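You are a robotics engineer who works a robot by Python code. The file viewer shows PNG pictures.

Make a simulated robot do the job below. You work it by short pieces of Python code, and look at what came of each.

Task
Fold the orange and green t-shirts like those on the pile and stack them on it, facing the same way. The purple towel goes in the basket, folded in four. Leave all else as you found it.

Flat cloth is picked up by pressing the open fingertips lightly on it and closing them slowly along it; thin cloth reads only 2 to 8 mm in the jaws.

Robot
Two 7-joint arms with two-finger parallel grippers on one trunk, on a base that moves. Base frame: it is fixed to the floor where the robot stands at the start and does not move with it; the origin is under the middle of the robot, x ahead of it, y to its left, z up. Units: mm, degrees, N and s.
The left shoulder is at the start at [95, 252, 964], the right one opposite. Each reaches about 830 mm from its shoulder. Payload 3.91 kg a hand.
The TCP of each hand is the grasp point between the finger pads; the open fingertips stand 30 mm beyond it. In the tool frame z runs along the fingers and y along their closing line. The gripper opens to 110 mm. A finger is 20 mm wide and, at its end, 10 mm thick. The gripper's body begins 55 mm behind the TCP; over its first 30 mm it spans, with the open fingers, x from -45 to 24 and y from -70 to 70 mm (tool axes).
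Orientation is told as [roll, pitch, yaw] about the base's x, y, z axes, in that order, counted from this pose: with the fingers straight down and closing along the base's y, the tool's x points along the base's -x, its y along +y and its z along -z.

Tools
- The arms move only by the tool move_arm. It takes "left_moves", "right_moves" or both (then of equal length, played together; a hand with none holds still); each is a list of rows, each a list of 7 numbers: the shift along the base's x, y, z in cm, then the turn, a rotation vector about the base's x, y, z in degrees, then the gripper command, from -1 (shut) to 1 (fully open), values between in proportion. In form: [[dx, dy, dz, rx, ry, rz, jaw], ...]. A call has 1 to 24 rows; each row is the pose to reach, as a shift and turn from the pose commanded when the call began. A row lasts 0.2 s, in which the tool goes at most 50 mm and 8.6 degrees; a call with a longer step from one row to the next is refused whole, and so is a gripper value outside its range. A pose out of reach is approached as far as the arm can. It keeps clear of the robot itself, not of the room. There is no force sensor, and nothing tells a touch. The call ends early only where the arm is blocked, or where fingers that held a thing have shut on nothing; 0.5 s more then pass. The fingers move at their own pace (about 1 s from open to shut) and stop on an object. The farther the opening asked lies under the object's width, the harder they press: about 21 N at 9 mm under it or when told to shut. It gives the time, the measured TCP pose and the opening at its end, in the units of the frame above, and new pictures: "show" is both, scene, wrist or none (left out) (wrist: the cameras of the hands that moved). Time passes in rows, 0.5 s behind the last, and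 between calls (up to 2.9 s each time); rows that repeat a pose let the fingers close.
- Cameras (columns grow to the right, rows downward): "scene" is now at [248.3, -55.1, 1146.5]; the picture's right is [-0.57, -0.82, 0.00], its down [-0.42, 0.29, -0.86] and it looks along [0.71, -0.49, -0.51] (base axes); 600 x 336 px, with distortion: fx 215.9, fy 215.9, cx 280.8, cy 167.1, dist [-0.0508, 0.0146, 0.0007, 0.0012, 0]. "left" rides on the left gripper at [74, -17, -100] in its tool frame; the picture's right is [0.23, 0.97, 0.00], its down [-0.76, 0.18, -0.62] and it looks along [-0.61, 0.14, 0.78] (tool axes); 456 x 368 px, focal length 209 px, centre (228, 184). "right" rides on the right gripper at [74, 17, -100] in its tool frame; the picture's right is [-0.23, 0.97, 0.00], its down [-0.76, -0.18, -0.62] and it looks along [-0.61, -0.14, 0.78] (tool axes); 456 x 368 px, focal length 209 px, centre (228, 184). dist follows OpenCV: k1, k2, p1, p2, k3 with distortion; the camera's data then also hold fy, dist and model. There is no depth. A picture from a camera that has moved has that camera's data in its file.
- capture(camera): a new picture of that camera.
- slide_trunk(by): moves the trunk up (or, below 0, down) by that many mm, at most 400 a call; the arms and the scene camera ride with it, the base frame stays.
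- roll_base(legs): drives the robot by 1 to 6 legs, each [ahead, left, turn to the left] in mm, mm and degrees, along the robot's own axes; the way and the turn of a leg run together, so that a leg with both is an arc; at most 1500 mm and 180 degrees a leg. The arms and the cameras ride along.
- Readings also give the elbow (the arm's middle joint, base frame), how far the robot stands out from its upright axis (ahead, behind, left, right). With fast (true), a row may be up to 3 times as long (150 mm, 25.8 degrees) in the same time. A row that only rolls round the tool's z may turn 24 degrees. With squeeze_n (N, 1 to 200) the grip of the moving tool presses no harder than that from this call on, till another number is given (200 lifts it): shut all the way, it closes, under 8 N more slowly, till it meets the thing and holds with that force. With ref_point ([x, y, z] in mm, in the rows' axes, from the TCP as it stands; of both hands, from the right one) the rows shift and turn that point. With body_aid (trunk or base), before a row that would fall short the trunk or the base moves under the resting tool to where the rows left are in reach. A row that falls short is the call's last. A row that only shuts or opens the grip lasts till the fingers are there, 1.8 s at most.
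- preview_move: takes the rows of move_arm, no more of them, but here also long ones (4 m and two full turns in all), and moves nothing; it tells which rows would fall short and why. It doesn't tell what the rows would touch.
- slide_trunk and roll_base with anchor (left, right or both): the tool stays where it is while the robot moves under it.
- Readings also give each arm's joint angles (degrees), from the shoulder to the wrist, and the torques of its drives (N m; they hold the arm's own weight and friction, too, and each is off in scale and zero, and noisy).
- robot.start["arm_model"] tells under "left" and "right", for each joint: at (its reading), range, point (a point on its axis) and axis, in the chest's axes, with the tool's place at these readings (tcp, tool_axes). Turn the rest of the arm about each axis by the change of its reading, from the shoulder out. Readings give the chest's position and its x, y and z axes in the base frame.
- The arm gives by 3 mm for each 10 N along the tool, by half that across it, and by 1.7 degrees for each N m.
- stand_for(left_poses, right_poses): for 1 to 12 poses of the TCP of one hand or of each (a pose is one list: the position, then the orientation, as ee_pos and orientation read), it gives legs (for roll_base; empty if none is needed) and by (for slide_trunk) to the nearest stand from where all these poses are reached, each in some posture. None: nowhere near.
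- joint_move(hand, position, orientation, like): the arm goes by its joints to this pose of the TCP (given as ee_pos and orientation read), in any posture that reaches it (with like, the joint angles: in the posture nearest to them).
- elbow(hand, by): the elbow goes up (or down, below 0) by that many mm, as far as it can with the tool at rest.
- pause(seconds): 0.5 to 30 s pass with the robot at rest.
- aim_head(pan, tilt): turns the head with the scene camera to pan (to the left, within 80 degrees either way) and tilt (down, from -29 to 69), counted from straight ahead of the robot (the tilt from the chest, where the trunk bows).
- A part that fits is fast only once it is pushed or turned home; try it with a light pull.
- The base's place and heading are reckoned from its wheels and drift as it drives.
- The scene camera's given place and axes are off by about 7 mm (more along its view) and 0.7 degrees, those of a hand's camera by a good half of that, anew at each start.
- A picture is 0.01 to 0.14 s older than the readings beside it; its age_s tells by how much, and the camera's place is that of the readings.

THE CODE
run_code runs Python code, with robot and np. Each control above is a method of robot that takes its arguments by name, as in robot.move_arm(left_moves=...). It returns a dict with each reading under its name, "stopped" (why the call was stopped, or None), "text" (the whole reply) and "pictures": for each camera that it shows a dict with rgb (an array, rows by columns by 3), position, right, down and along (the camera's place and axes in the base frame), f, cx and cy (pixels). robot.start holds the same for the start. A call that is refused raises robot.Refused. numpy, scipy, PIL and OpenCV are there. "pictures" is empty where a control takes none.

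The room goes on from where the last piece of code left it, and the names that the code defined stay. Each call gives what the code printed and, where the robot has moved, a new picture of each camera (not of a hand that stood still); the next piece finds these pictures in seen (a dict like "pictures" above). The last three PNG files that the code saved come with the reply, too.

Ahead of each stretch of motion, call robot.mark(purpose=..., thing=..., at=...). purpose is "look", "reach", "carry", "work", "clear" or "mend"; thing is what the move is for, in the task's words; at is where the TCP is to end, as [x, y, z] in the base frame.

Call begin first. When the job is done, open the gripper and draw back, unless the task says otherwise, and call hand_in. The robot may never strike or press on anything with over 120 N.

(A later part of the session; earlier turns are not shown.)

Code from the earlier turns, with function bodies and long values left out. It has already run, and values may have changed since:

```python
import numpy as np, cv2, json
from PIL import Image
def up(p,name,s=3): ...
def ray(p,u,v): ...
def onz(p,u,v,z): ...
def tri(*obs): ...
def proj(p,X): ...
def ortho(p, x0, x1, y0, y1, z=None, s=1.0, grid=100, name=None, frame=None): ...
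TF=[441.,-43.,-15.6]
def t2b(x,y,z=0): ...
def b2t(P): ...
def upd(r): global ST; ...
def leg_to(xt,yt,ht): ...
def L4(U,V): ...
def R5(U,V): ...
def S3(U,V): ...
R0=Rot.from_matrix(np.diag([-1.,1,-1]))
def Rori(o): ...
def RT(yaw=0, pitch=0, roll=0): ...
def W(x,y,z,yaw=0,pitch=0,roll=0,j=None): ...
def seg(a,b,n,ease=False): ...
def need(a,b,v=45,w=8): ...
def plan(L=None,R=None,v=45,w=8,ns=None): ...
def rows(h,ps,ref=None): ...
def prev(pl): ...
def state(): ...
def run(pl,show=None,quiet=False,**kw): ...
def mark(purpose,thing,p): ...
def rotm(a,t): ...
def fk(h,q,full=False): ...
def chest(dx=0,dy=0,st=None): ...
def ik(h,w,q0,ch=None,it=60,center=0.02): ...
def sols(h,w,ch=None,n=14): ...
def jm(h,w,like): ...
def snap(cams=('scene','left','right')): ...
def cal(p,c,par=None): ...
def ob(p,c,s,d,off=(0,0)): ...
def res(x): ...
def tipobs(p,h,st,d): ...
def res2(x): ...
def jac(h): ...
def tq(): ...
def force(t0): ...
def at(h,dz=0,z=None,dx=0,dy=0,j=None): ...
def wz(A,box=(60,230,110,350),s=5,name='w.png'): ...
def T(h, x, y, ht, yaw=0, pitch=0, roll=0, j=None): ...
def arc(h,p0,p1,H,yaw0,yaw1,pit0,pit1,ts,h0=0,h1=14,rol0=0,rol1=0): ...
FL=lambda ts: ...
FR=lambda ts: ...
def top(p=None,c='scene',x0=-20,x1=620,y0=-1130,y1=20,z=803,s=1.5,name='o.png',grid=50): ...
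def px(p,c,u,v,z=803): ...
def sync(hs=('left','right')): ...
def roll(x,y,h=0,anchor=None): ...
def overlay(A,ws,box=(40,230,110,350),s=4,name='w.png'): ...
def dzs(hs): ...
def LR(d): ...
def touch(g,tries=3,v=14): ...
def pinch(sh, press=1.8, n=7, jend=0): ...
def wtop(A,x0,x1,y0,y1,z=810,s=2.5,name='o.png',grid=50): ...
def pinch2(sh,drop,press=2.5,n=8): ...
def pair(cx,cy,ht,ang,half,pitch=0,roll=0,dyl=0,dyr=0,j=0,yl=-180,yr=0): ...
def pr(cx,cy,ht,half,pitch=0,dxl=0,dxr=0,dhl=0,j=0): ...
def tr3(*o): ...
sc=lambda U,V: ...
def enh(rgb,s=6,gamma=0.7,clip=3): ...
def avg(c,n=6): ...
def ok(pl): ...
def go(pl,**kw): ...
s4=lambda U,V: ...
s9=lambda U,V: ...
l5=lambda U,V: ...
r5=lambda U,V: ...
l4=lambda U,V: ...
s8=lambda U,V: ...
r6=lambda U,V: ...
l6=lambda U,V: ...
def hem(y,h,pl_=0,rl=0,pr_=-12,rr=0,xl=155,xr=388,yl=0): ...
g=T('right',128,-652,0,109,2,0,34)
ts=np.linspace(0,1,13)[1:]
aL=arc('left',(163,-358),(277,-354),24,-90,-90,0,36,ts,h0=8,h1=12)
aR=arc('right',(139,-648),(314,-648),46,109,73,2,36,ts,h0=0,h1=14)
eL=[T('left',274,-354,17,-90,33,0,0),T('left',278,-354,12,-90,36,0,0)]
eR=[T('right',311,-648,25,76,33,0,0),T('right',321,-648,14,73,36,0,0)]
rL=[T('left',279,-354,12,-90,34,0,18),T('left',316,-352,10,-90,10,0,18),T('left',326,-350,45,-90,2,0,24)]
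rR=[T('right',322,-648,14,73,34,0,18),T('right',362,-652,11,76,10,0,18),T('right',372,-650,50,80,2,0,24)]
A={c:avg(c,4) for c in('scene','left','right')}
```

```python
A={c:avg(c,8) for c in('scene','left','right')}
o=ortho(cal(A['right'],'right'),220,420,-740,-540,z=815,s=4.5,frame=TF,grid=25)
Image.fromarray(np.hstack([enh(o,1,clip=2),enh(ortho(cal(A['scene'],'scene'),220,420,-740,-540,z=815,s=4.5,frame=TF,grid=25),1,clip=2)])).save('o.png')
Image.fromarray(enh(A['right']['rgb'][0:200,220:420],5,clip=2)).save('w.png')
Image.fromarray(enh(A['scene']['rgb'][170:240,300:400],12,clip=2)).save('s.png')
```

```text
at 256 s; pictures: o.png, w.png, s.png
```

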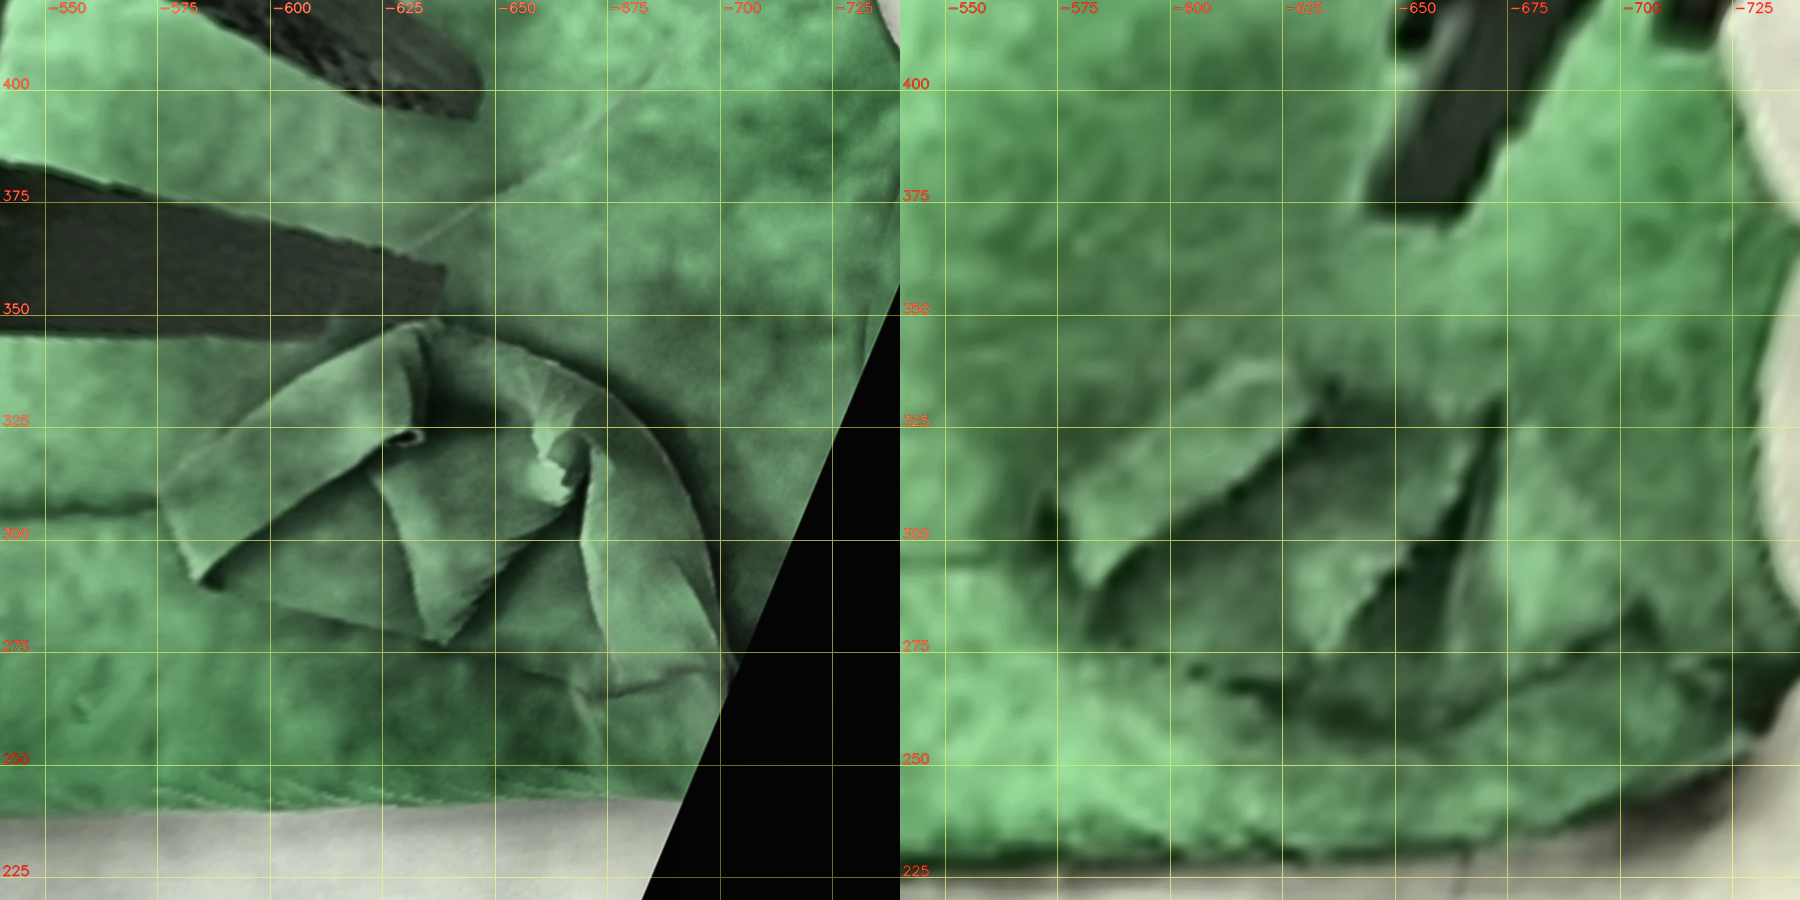

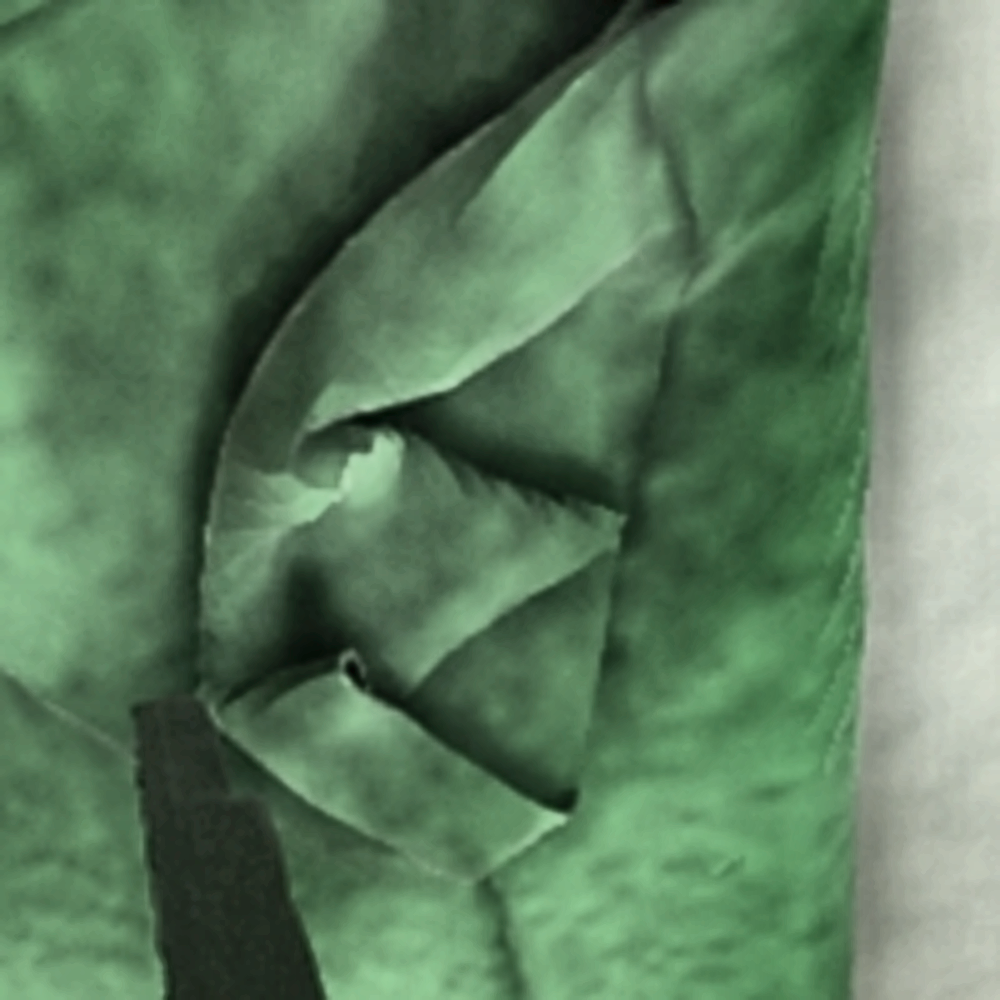

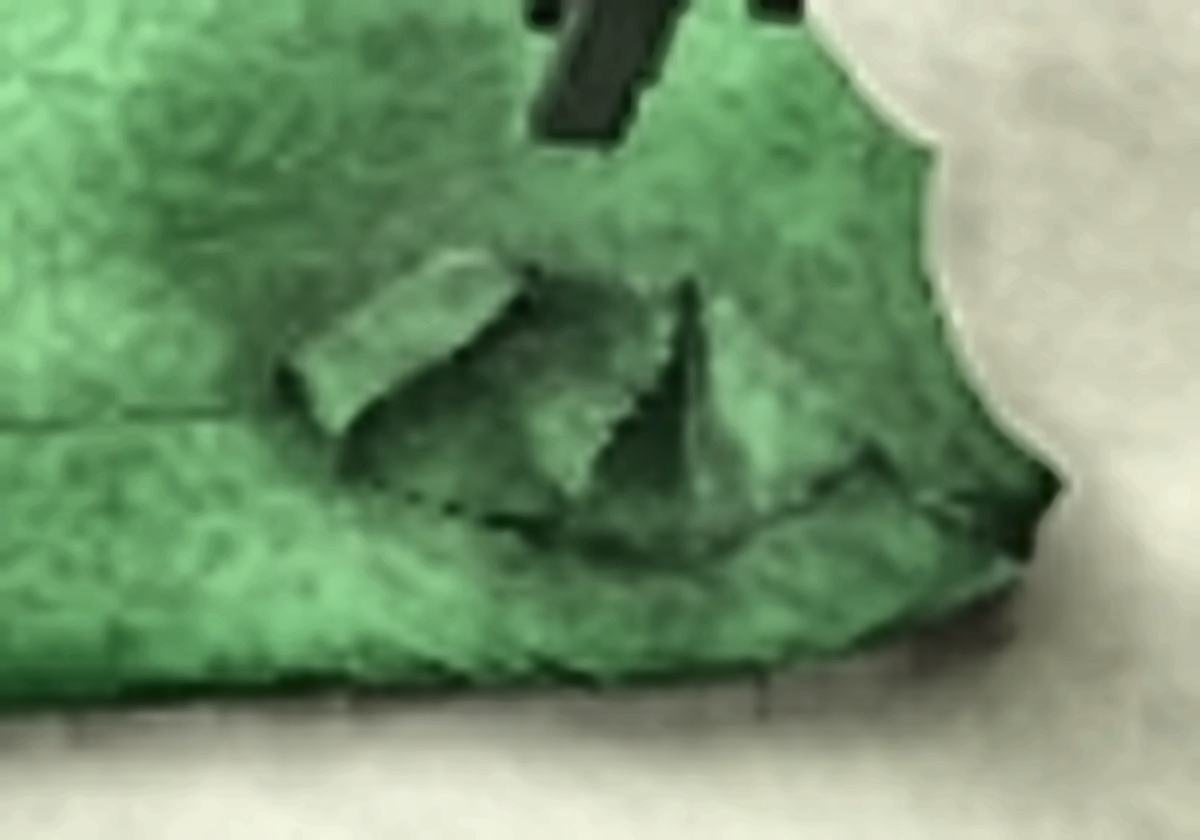

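```python
print(tr3(('scene',300+578/12-.5,170+495/12-.5),('right',220+625/5-.5,518/5-.5)))
print(tr3(('scene',300+338/12-.5,170+435/12-.5),('right',220+570/5-.5,818/5-.5)))
print(tr3(('scene',300+690/12-.5,170+290/12-.5),('right',220+305/5-.5,430/5-.5)))
print(tr3(('scene',300+280/12-.5,170+370/12-.5),('right',220+475/5-.5,880/5-.5)))
g=T('right',288,-641,6,92,0,0,30)
overlay({'right':A['right']},{'right':g},box=(0,200,220,420),s=5)
```

```text
(array([ 275.6, -636.5,  811.4]), [0.5, 0.5])
(array([ 290.3, -583. ,  814.5]), [0.4, 0.4])
(array([ 323.2, -671.7,  820.3]), [2.1, 2.1])
(array([ 309.1, -572.7,  811.5]), [0.2, 0.2])
at 256 s; pictures: w.png
```

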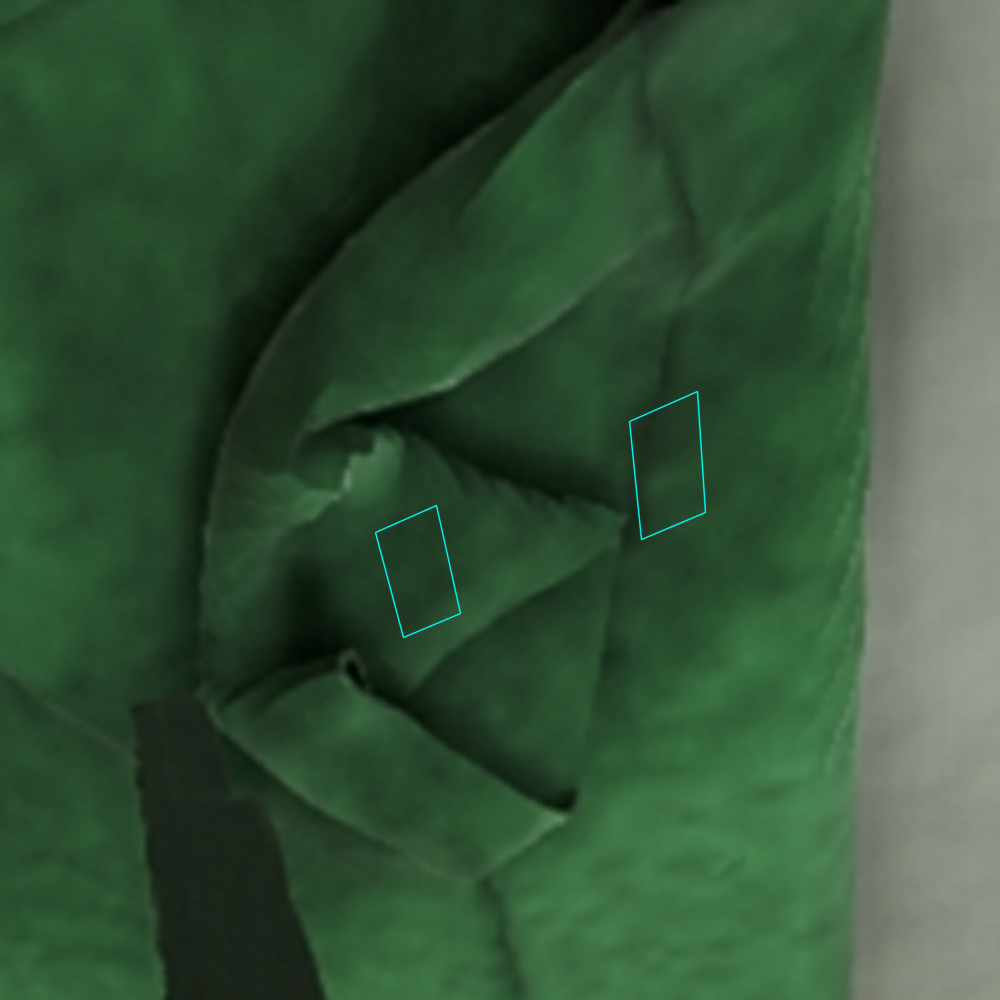

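```python
print(px(A['left'],'left',383,122,802),px(A['left'],'left',353,176,802),px(A['left'],'left',106,57,806))
g=T('right',286,-639,2.5,80,0,0,28)
hR=[T('right',300,-641,40,80,0,0,28),T('right',287,-639,20,80,0,0,28)]
hL=[T('left',410,-343,48,-90,-6,0,32),T('left',445,-340,42,-90,-10,0,34)]
mark('mend','green t-shirt',g)
r=go(plan(hL,hR,v=35,w=7),quiet=True)
r=go(plan(None,[g],v=12))
A={c:avg(c,4) for c in('left','right')}
wz(A,(40,230,110,350),4)
```

```text
[ 448.2 -318.9  802. ] [ 456.4 -373.8  802. ] [ 230.  -321.5  806. ]
left [ 438.9 -341.5  870.5] cmd [ 439.8 -340.   869. ] rot err 0.2 open 35.0 q [105.2, 18.8, -94.1, 69.0, 76.6, -74.4, -37.2] elb [ 194. -123. 1111.]
right [ 285.9 -640.6  839.1] cmd [ 286.  -639.   837.5] rot err 0.2 open 27.5 q [107.6, 39.7, -105.0, 104.1, 80.2, -72.7, -13.7] elb [ 142. -897. 1124.]
at 258 s; pictures: scene, right, left, w.png
```

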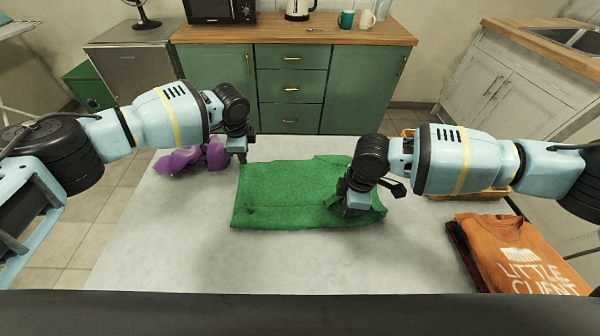

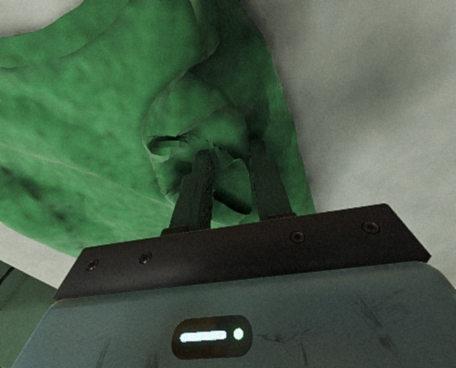

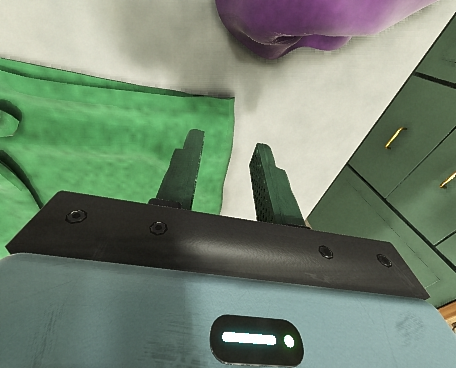

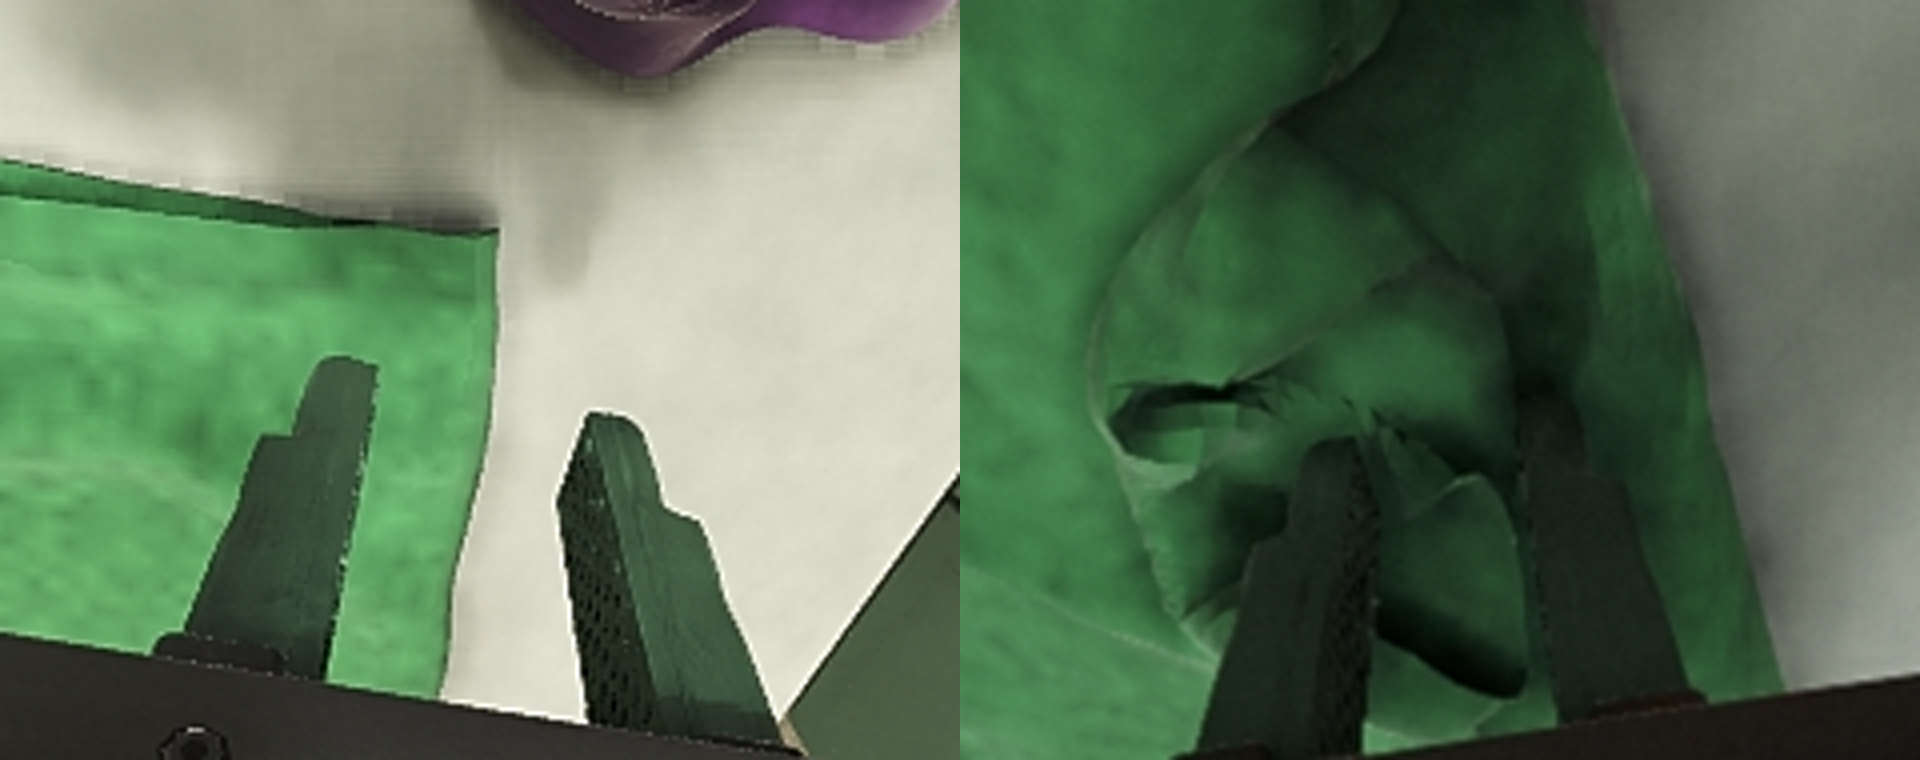

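```python
w1=at('right',z=840.5,dx=9,dy=-1.5,j=0)
r=run(plan(None,[w1,w1],ns=[6,1]),quiet=True)
r=go(plan(None,[T('right',308,-642,26,80,8,0,0)],v=12))
A={c:avg(c,4) for c in('scene','right')}
wz(A,(0,230,110,380),4)
Image.fromarray(enh(A['scene']['rgb'][150:240,290:410],10,clip=2)).save('s.png')
```

```text
left [ 439.2 -341.5  870.2] cmd [ 439.8 -340.   869. ] rot err 0.3 open 35.0 q [105.2, 18.8, -94.1, 69.0, 76.6, -74.4, -37.1] elb [ 194. -123. 1111.]
right [ 312.  -642.8  860.8] cmd [ 312.2 -642.   860.7] rot err 0.2 open 3.2 q [108.9, 35.8, -102.0, 92.9, 91.5, -79.5, -23.5] elb [ 155. -878. 1130.]
at 261 s; pictures: scene, right, w.png, s.png
```

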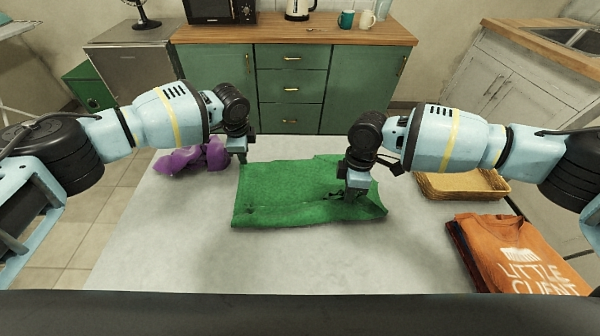

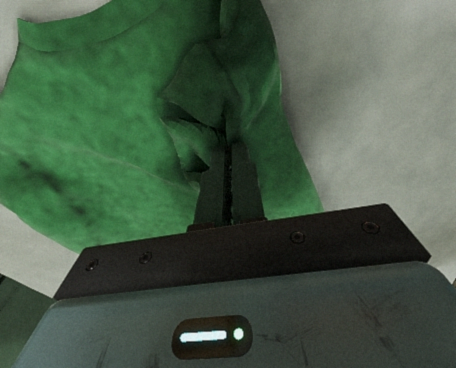

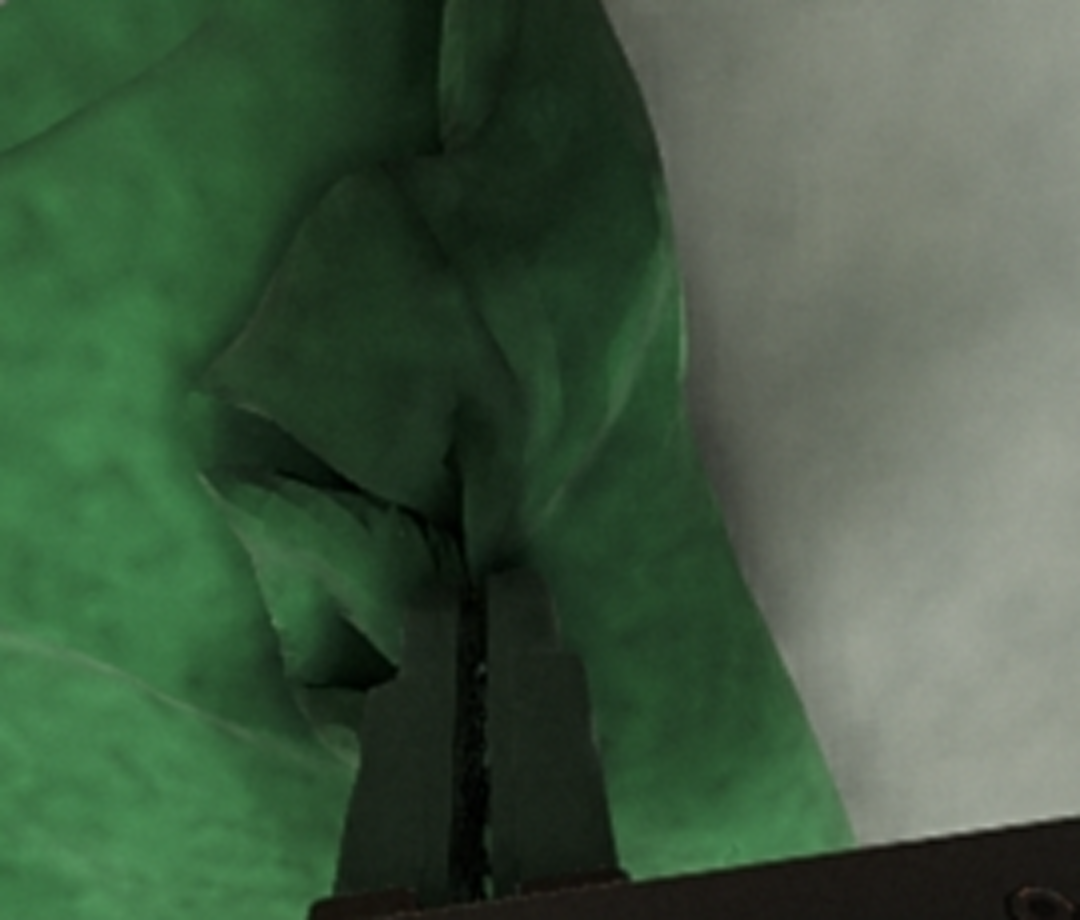

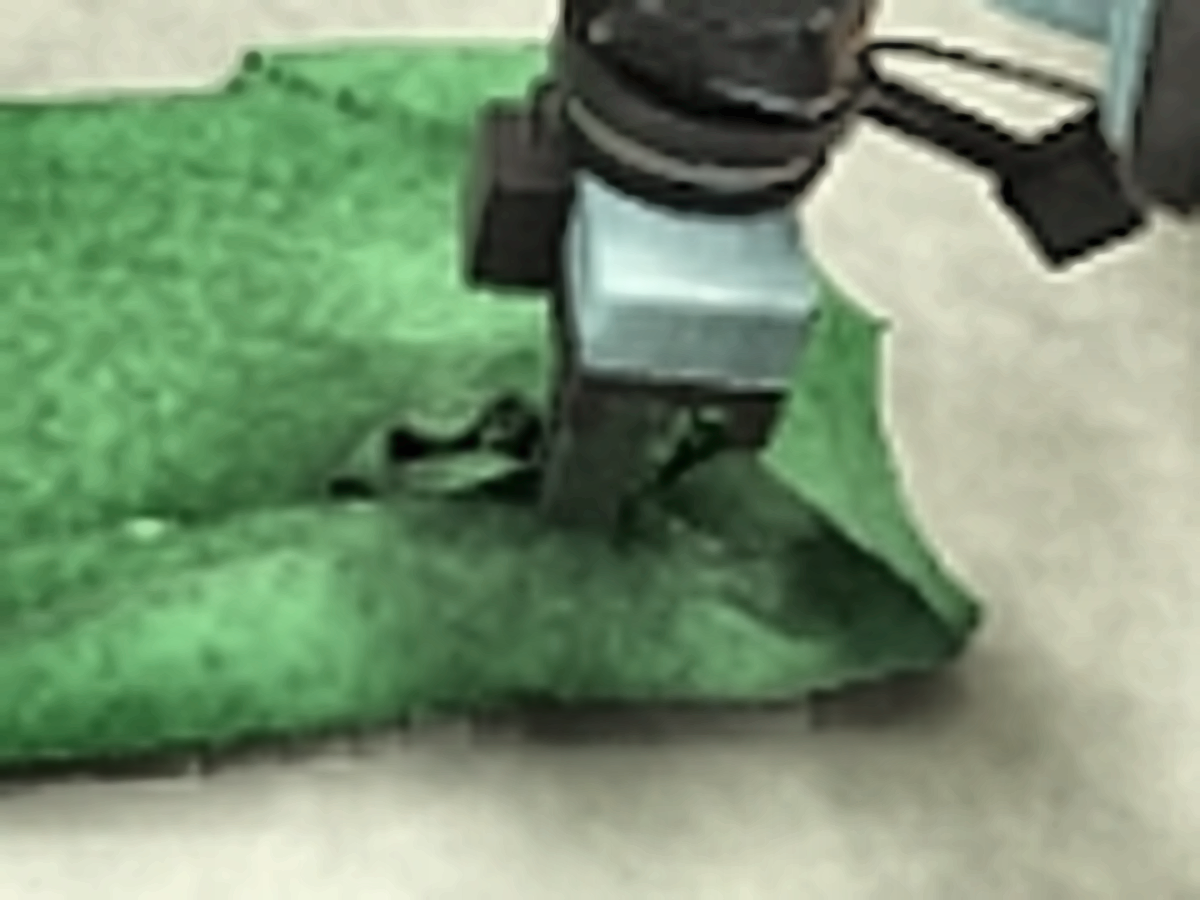

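```python
ws=[T('right',282,-640,28,80,4,0,0),T('right',260,-638,20,80,2,0,0),T('right',269,-639,8,80,0,0,0),T('right',271,-639,3,80,-1,0,0)]
r=go(plan(None,ws,v=14))
A={c:avg(c,4) for c in('scene','right')}
wz(A,(0,230,110,380),4)
Image.fromarray(enh(A['scene']['rgb'][150:240,290:410],10,clip=2)).save('s.png')
```

```text
left [ 439.1 -341.4  870. ] cmd [ 439.8 -340.   869. ] rot err 0.3 open 35.0 q [105.1, 18.7, -94.1, 68.9, 76.6, -74.4, -37.2] elb [ 195. -124. 1111.]
right [ 269.9 -639.7  839.2] cmd [ 270.5 -639.   838. ] rot err 0.2 open 3.2 q [108.3, 40.9, -106.5, 108.5, 77.8, -72.0, -9.9] elb [ 138. -902. 1128.]
at 263 s; pictures: scene, right, w.png, s.png
```

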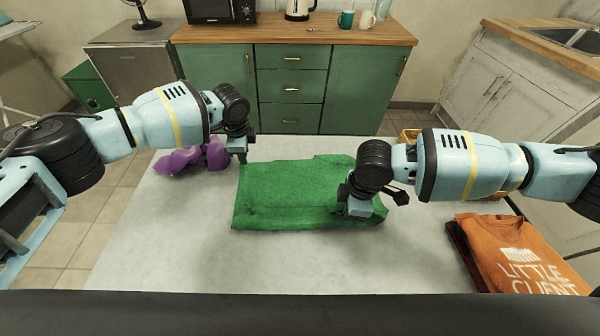

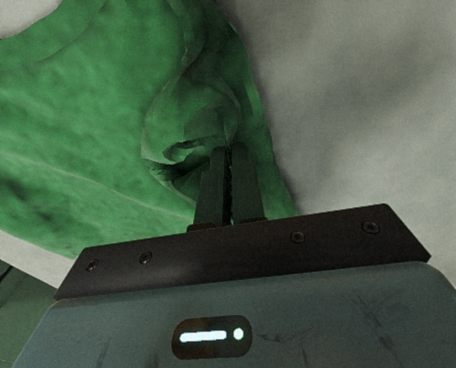

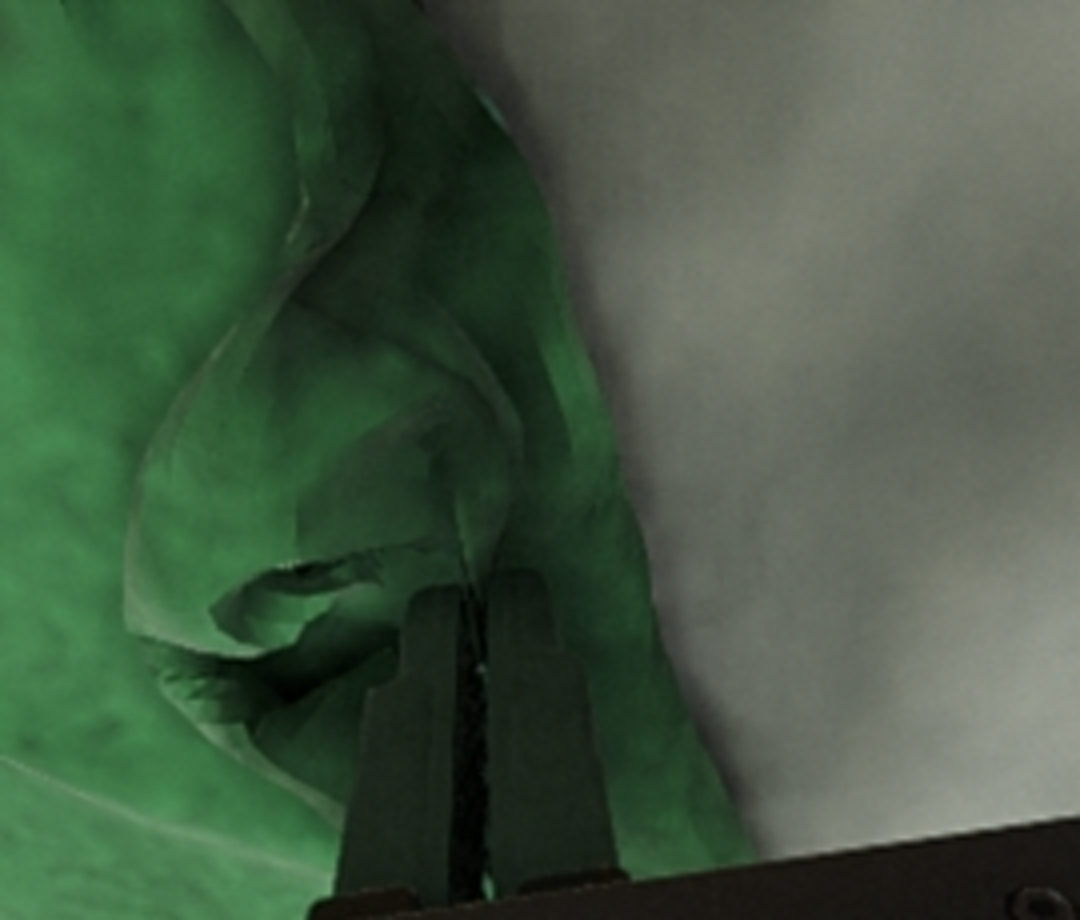

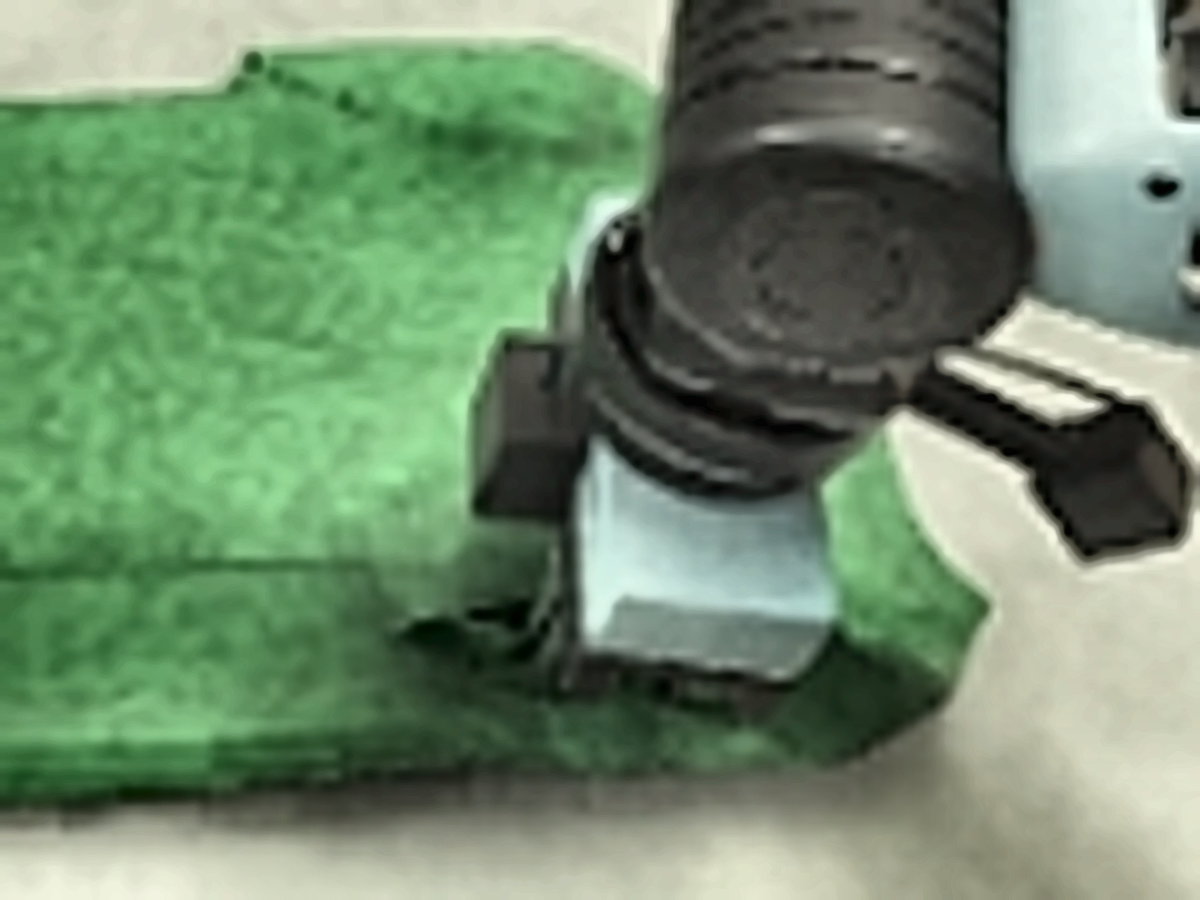

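```python
d=np.array([.985,-.174])
ws=[T('right',271+d[0]*j/2,-639+d[1]*j/2,2.8,80,-1.2,0,j) for j in (14,100)]
r=go(plan(None,ws,v=14,ns=[2,11]))
A={c:avg(c,4) for c in('scene','right')}
wz(A,(0,230,60,420),4)
Image.fromarray(enh(A['scene']['rgb'][150:240,290:410],10,clip=2)).save('s.png')
```

```text
left [ 439.  -341.5  870. ] cmd [ 439.8 -340.   869. ] rot err 0.2 open 35.0 q [105.1, 18.7, -94.1, 68.9, 76.6, -74.4, -37.2] elb [ 195. -124. 1110.]
right [ 318.8 -649.3  838.6] cmd [ 319.6 -647.7  837.8] rot err 0.6 open 99.2 q [107.6, 38.2, -104.2, 97.1, 81.8, -71.9, -19.3] elb [ 147. -889. 1124.]
at 268 s; pictures: scene, right, w.png, s.png
```

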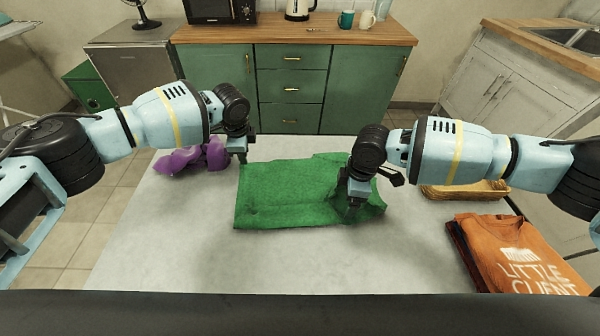

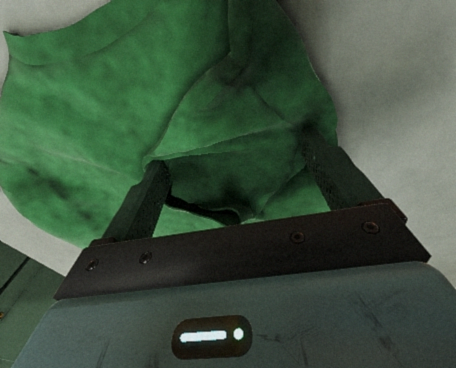

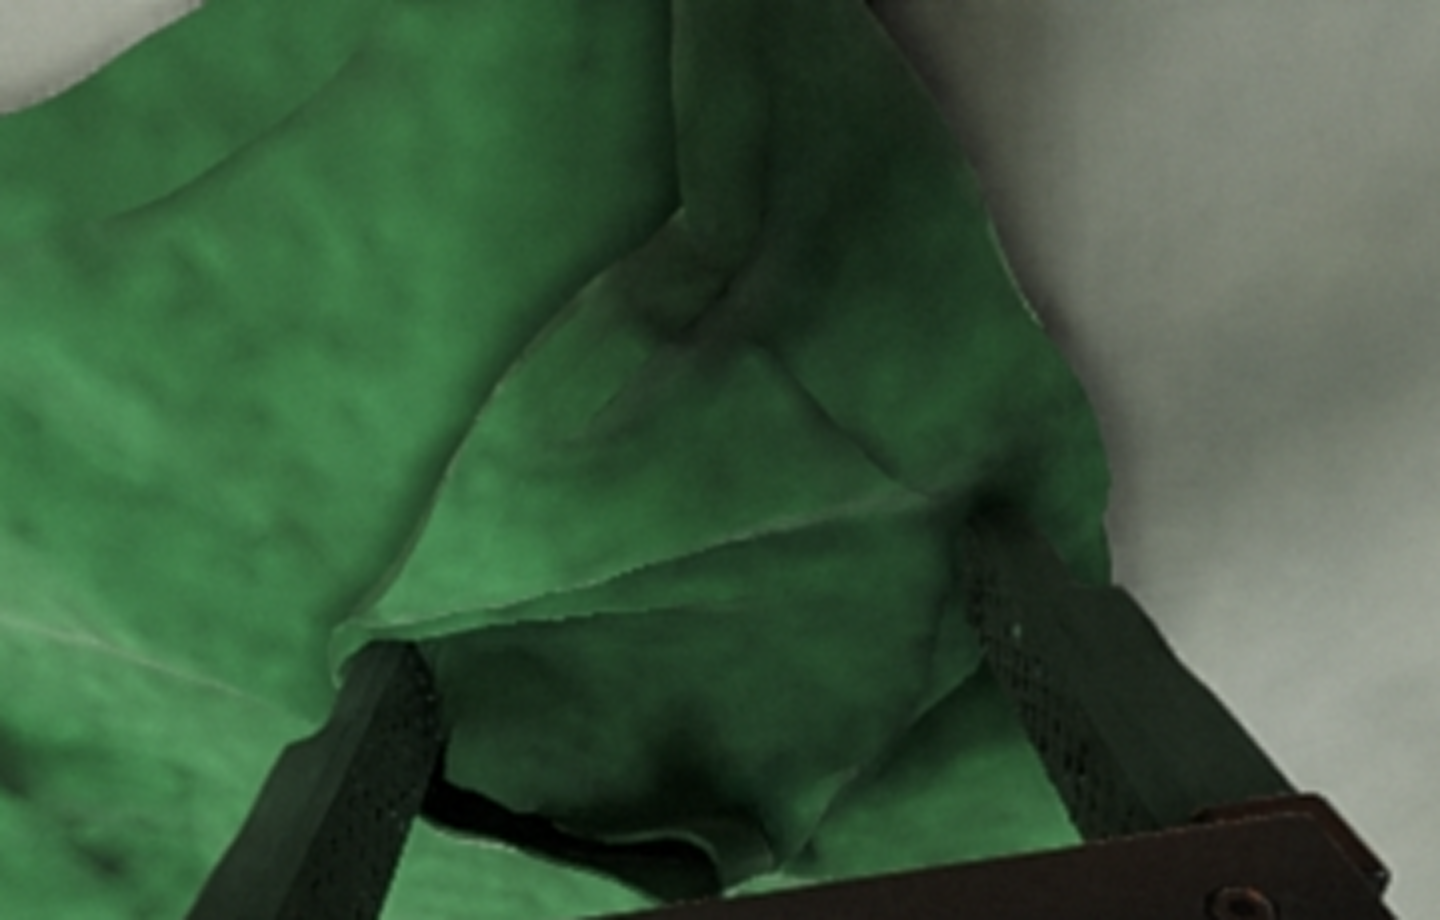

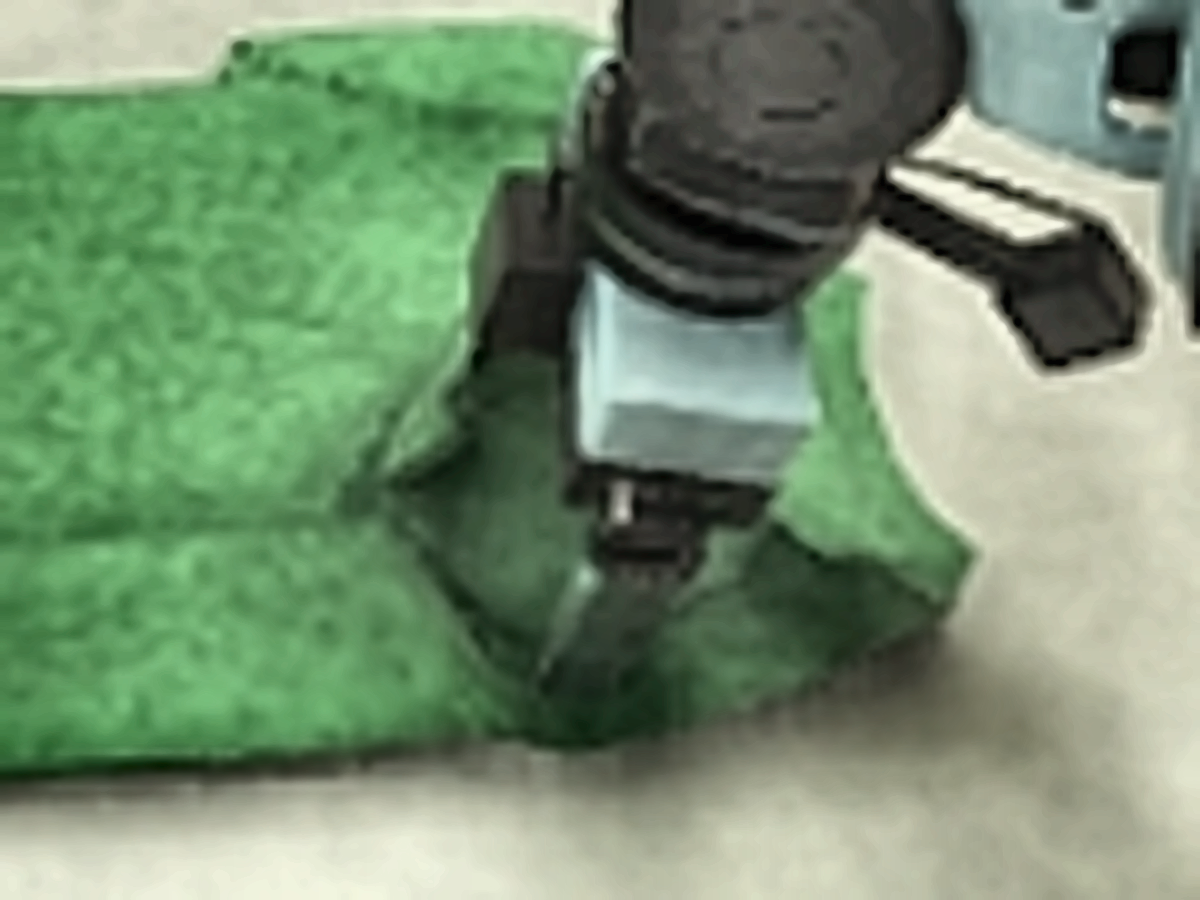

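```python
ws=[T('right',319,-647.5,14,80,-1.2,0,96),T('right',335,-645,45,82,-3,0,80),T('right',470,-630,55,90,-12,0,36)]
mark('reach','green t-shirt',ws[-1])
r=go(plan(None,ws,v=[10,25,45]))
A={c:avg(c,4) for c in('scene','left','right')}
top(A['scene'],x0=150,x1=560,y0=-800,y1=-270,s=3);
wz(A,(0,250,60,456),2.5)
```

```text
left [ 439.5 -341.6  869.3] cmd [ 439.8 -340.   869. ] rot err 0.3 open 35.0 q [105.3, 18.8, -94.0, 69.1, 76.6, -74.5, -37.1] elb [ 194. -123. 1110.]
right [ 463.2 -631.3  889.9] cmd [ 463.8 -630.   889.3] rot err 0.2 open 35.5 q [111.4, 24.2, -101.2, 67.9, 83.7, -69.0, -44.4] elb [ 185. -816. 1141.]
at 270 s; pictures: scene, right, o.png, w.png
```

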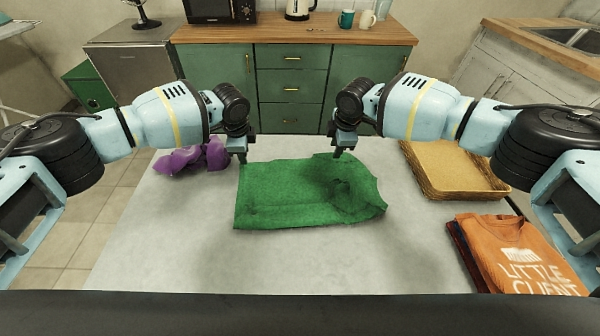

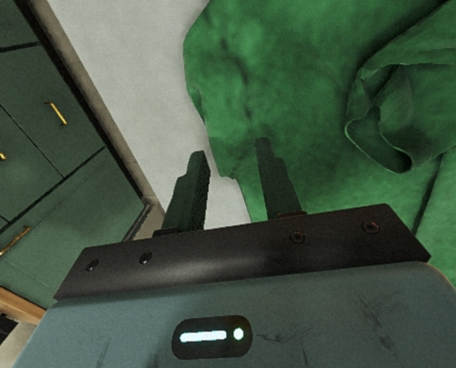

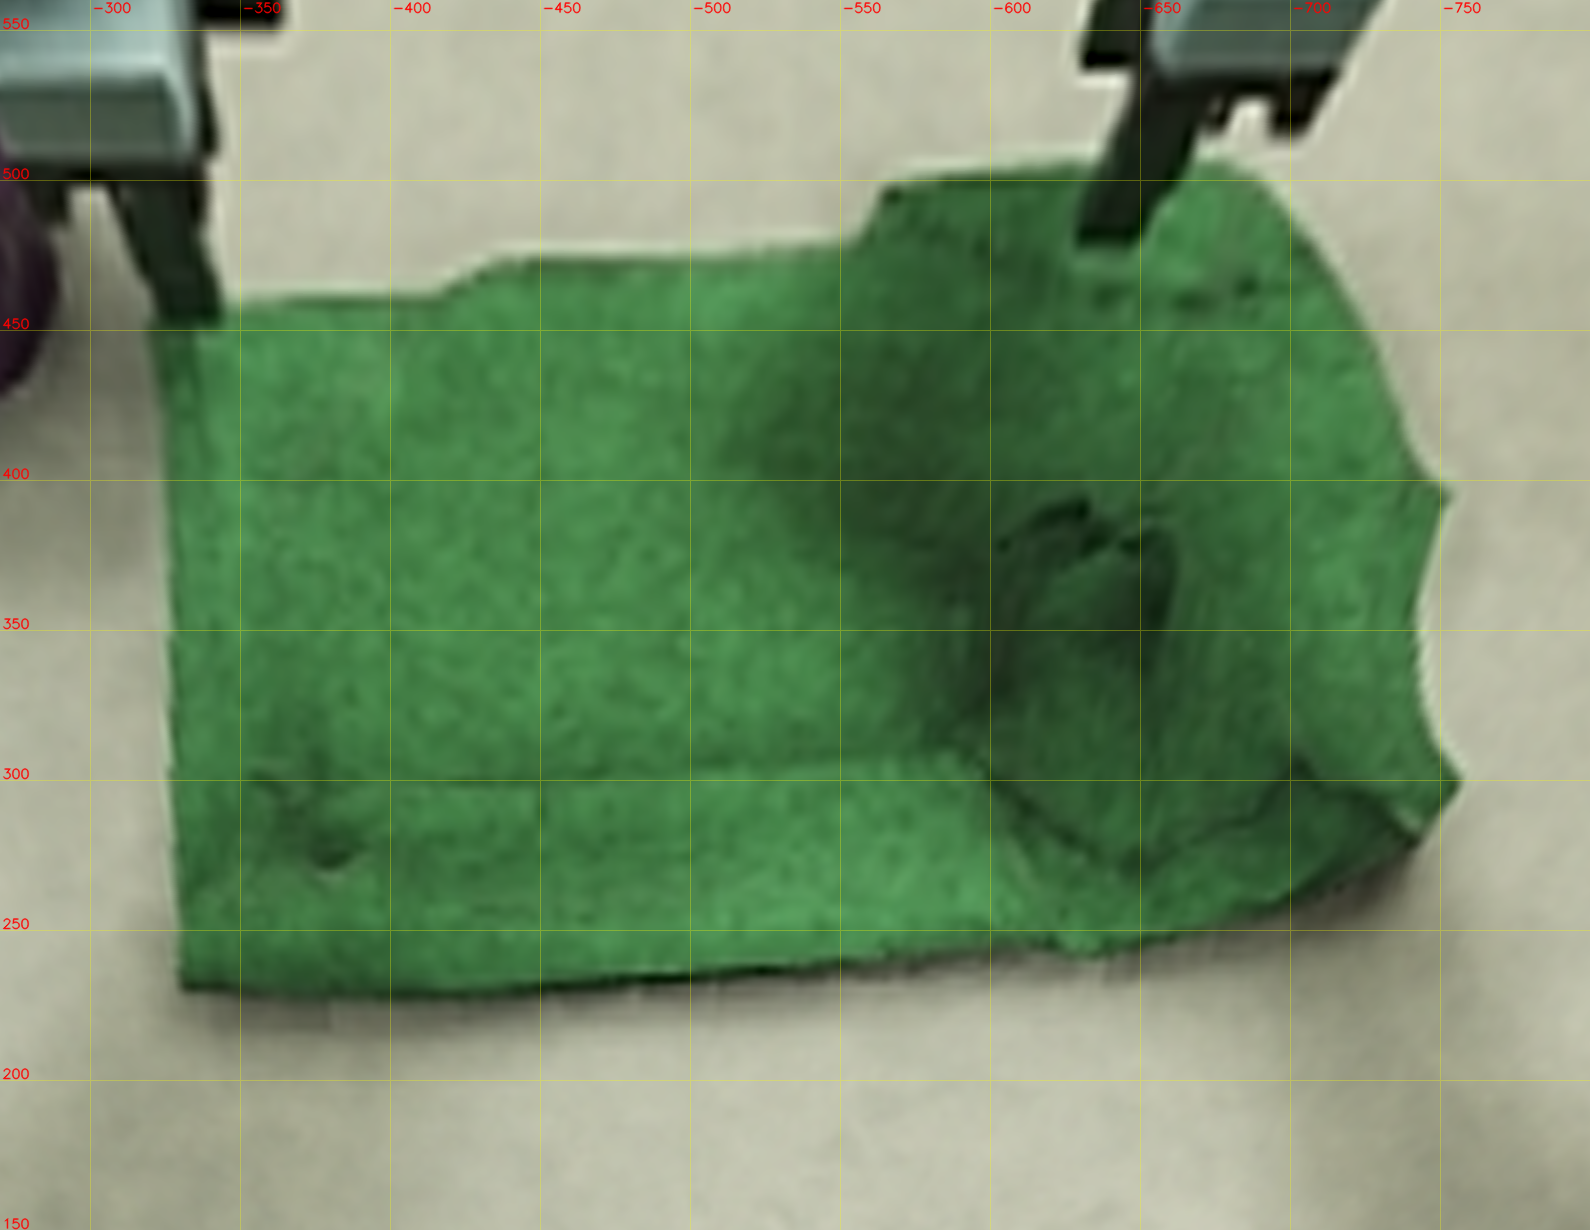

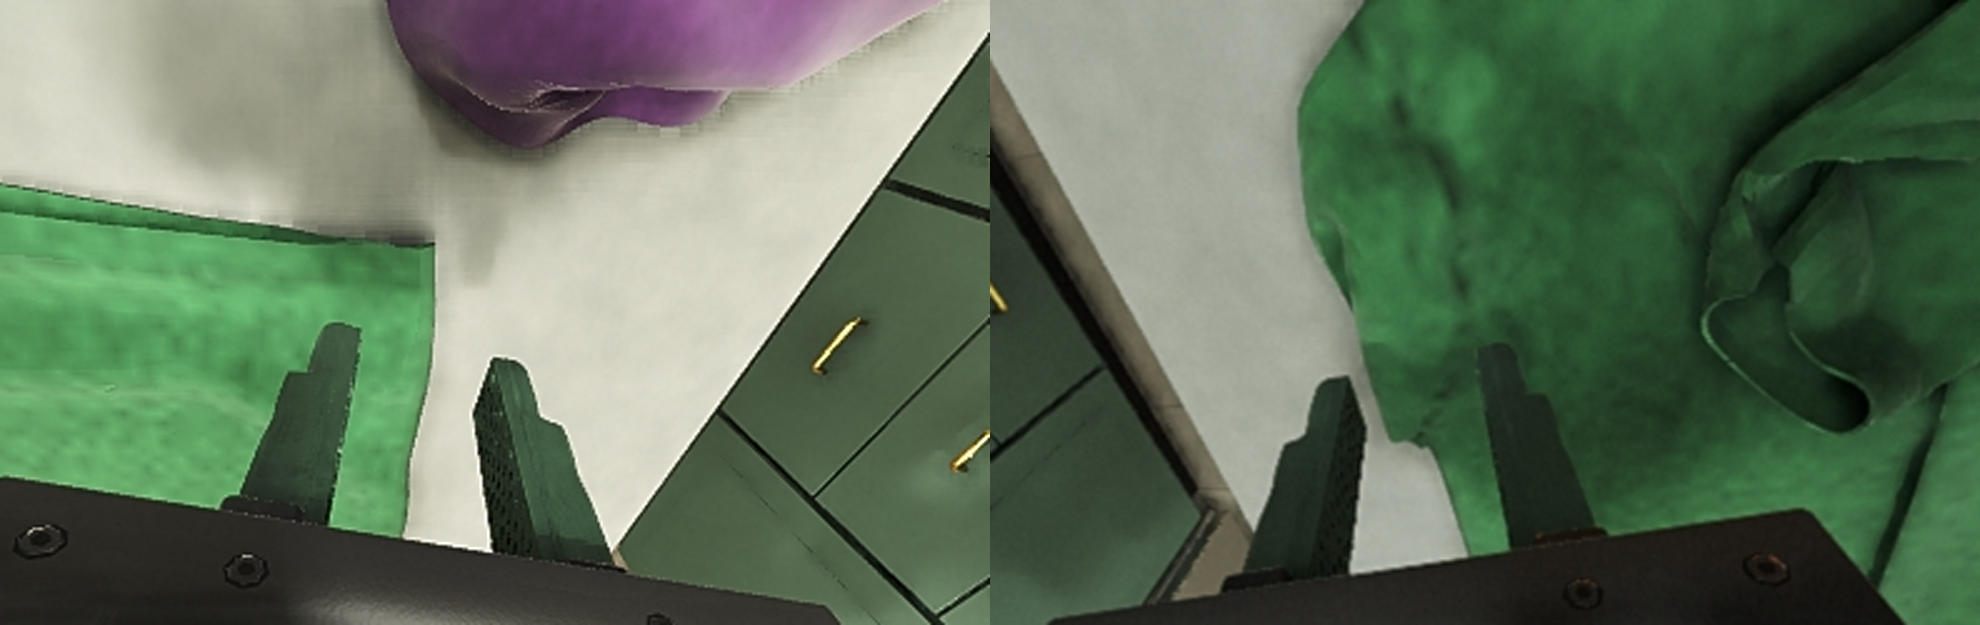

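```python
Image.fromarray(np.hstack([ortho(cal(A['left'],'left'),380,540,-420,-280,z=799,s=4,frame=TF,grid=25),ortho(cal(A['right'],'right'),380,540,-720,-540,z=810,s=4,frame=TF,grid=25)])).save('o.png')
for dx in (0,25,43):
    for p in (0,-4):
        print(dx,p,ok(plan([T('left',437-dx,-338,0,-90,p,0,34)],[T('right',498-dx,-635,0,90,p,0,36)],v=45)))
```

```text
0 0 True
0 -4 True
25 0 True
25 -4 True
43 0 True
43 -4 True
at 270 s; pictures: scene, o.png
```

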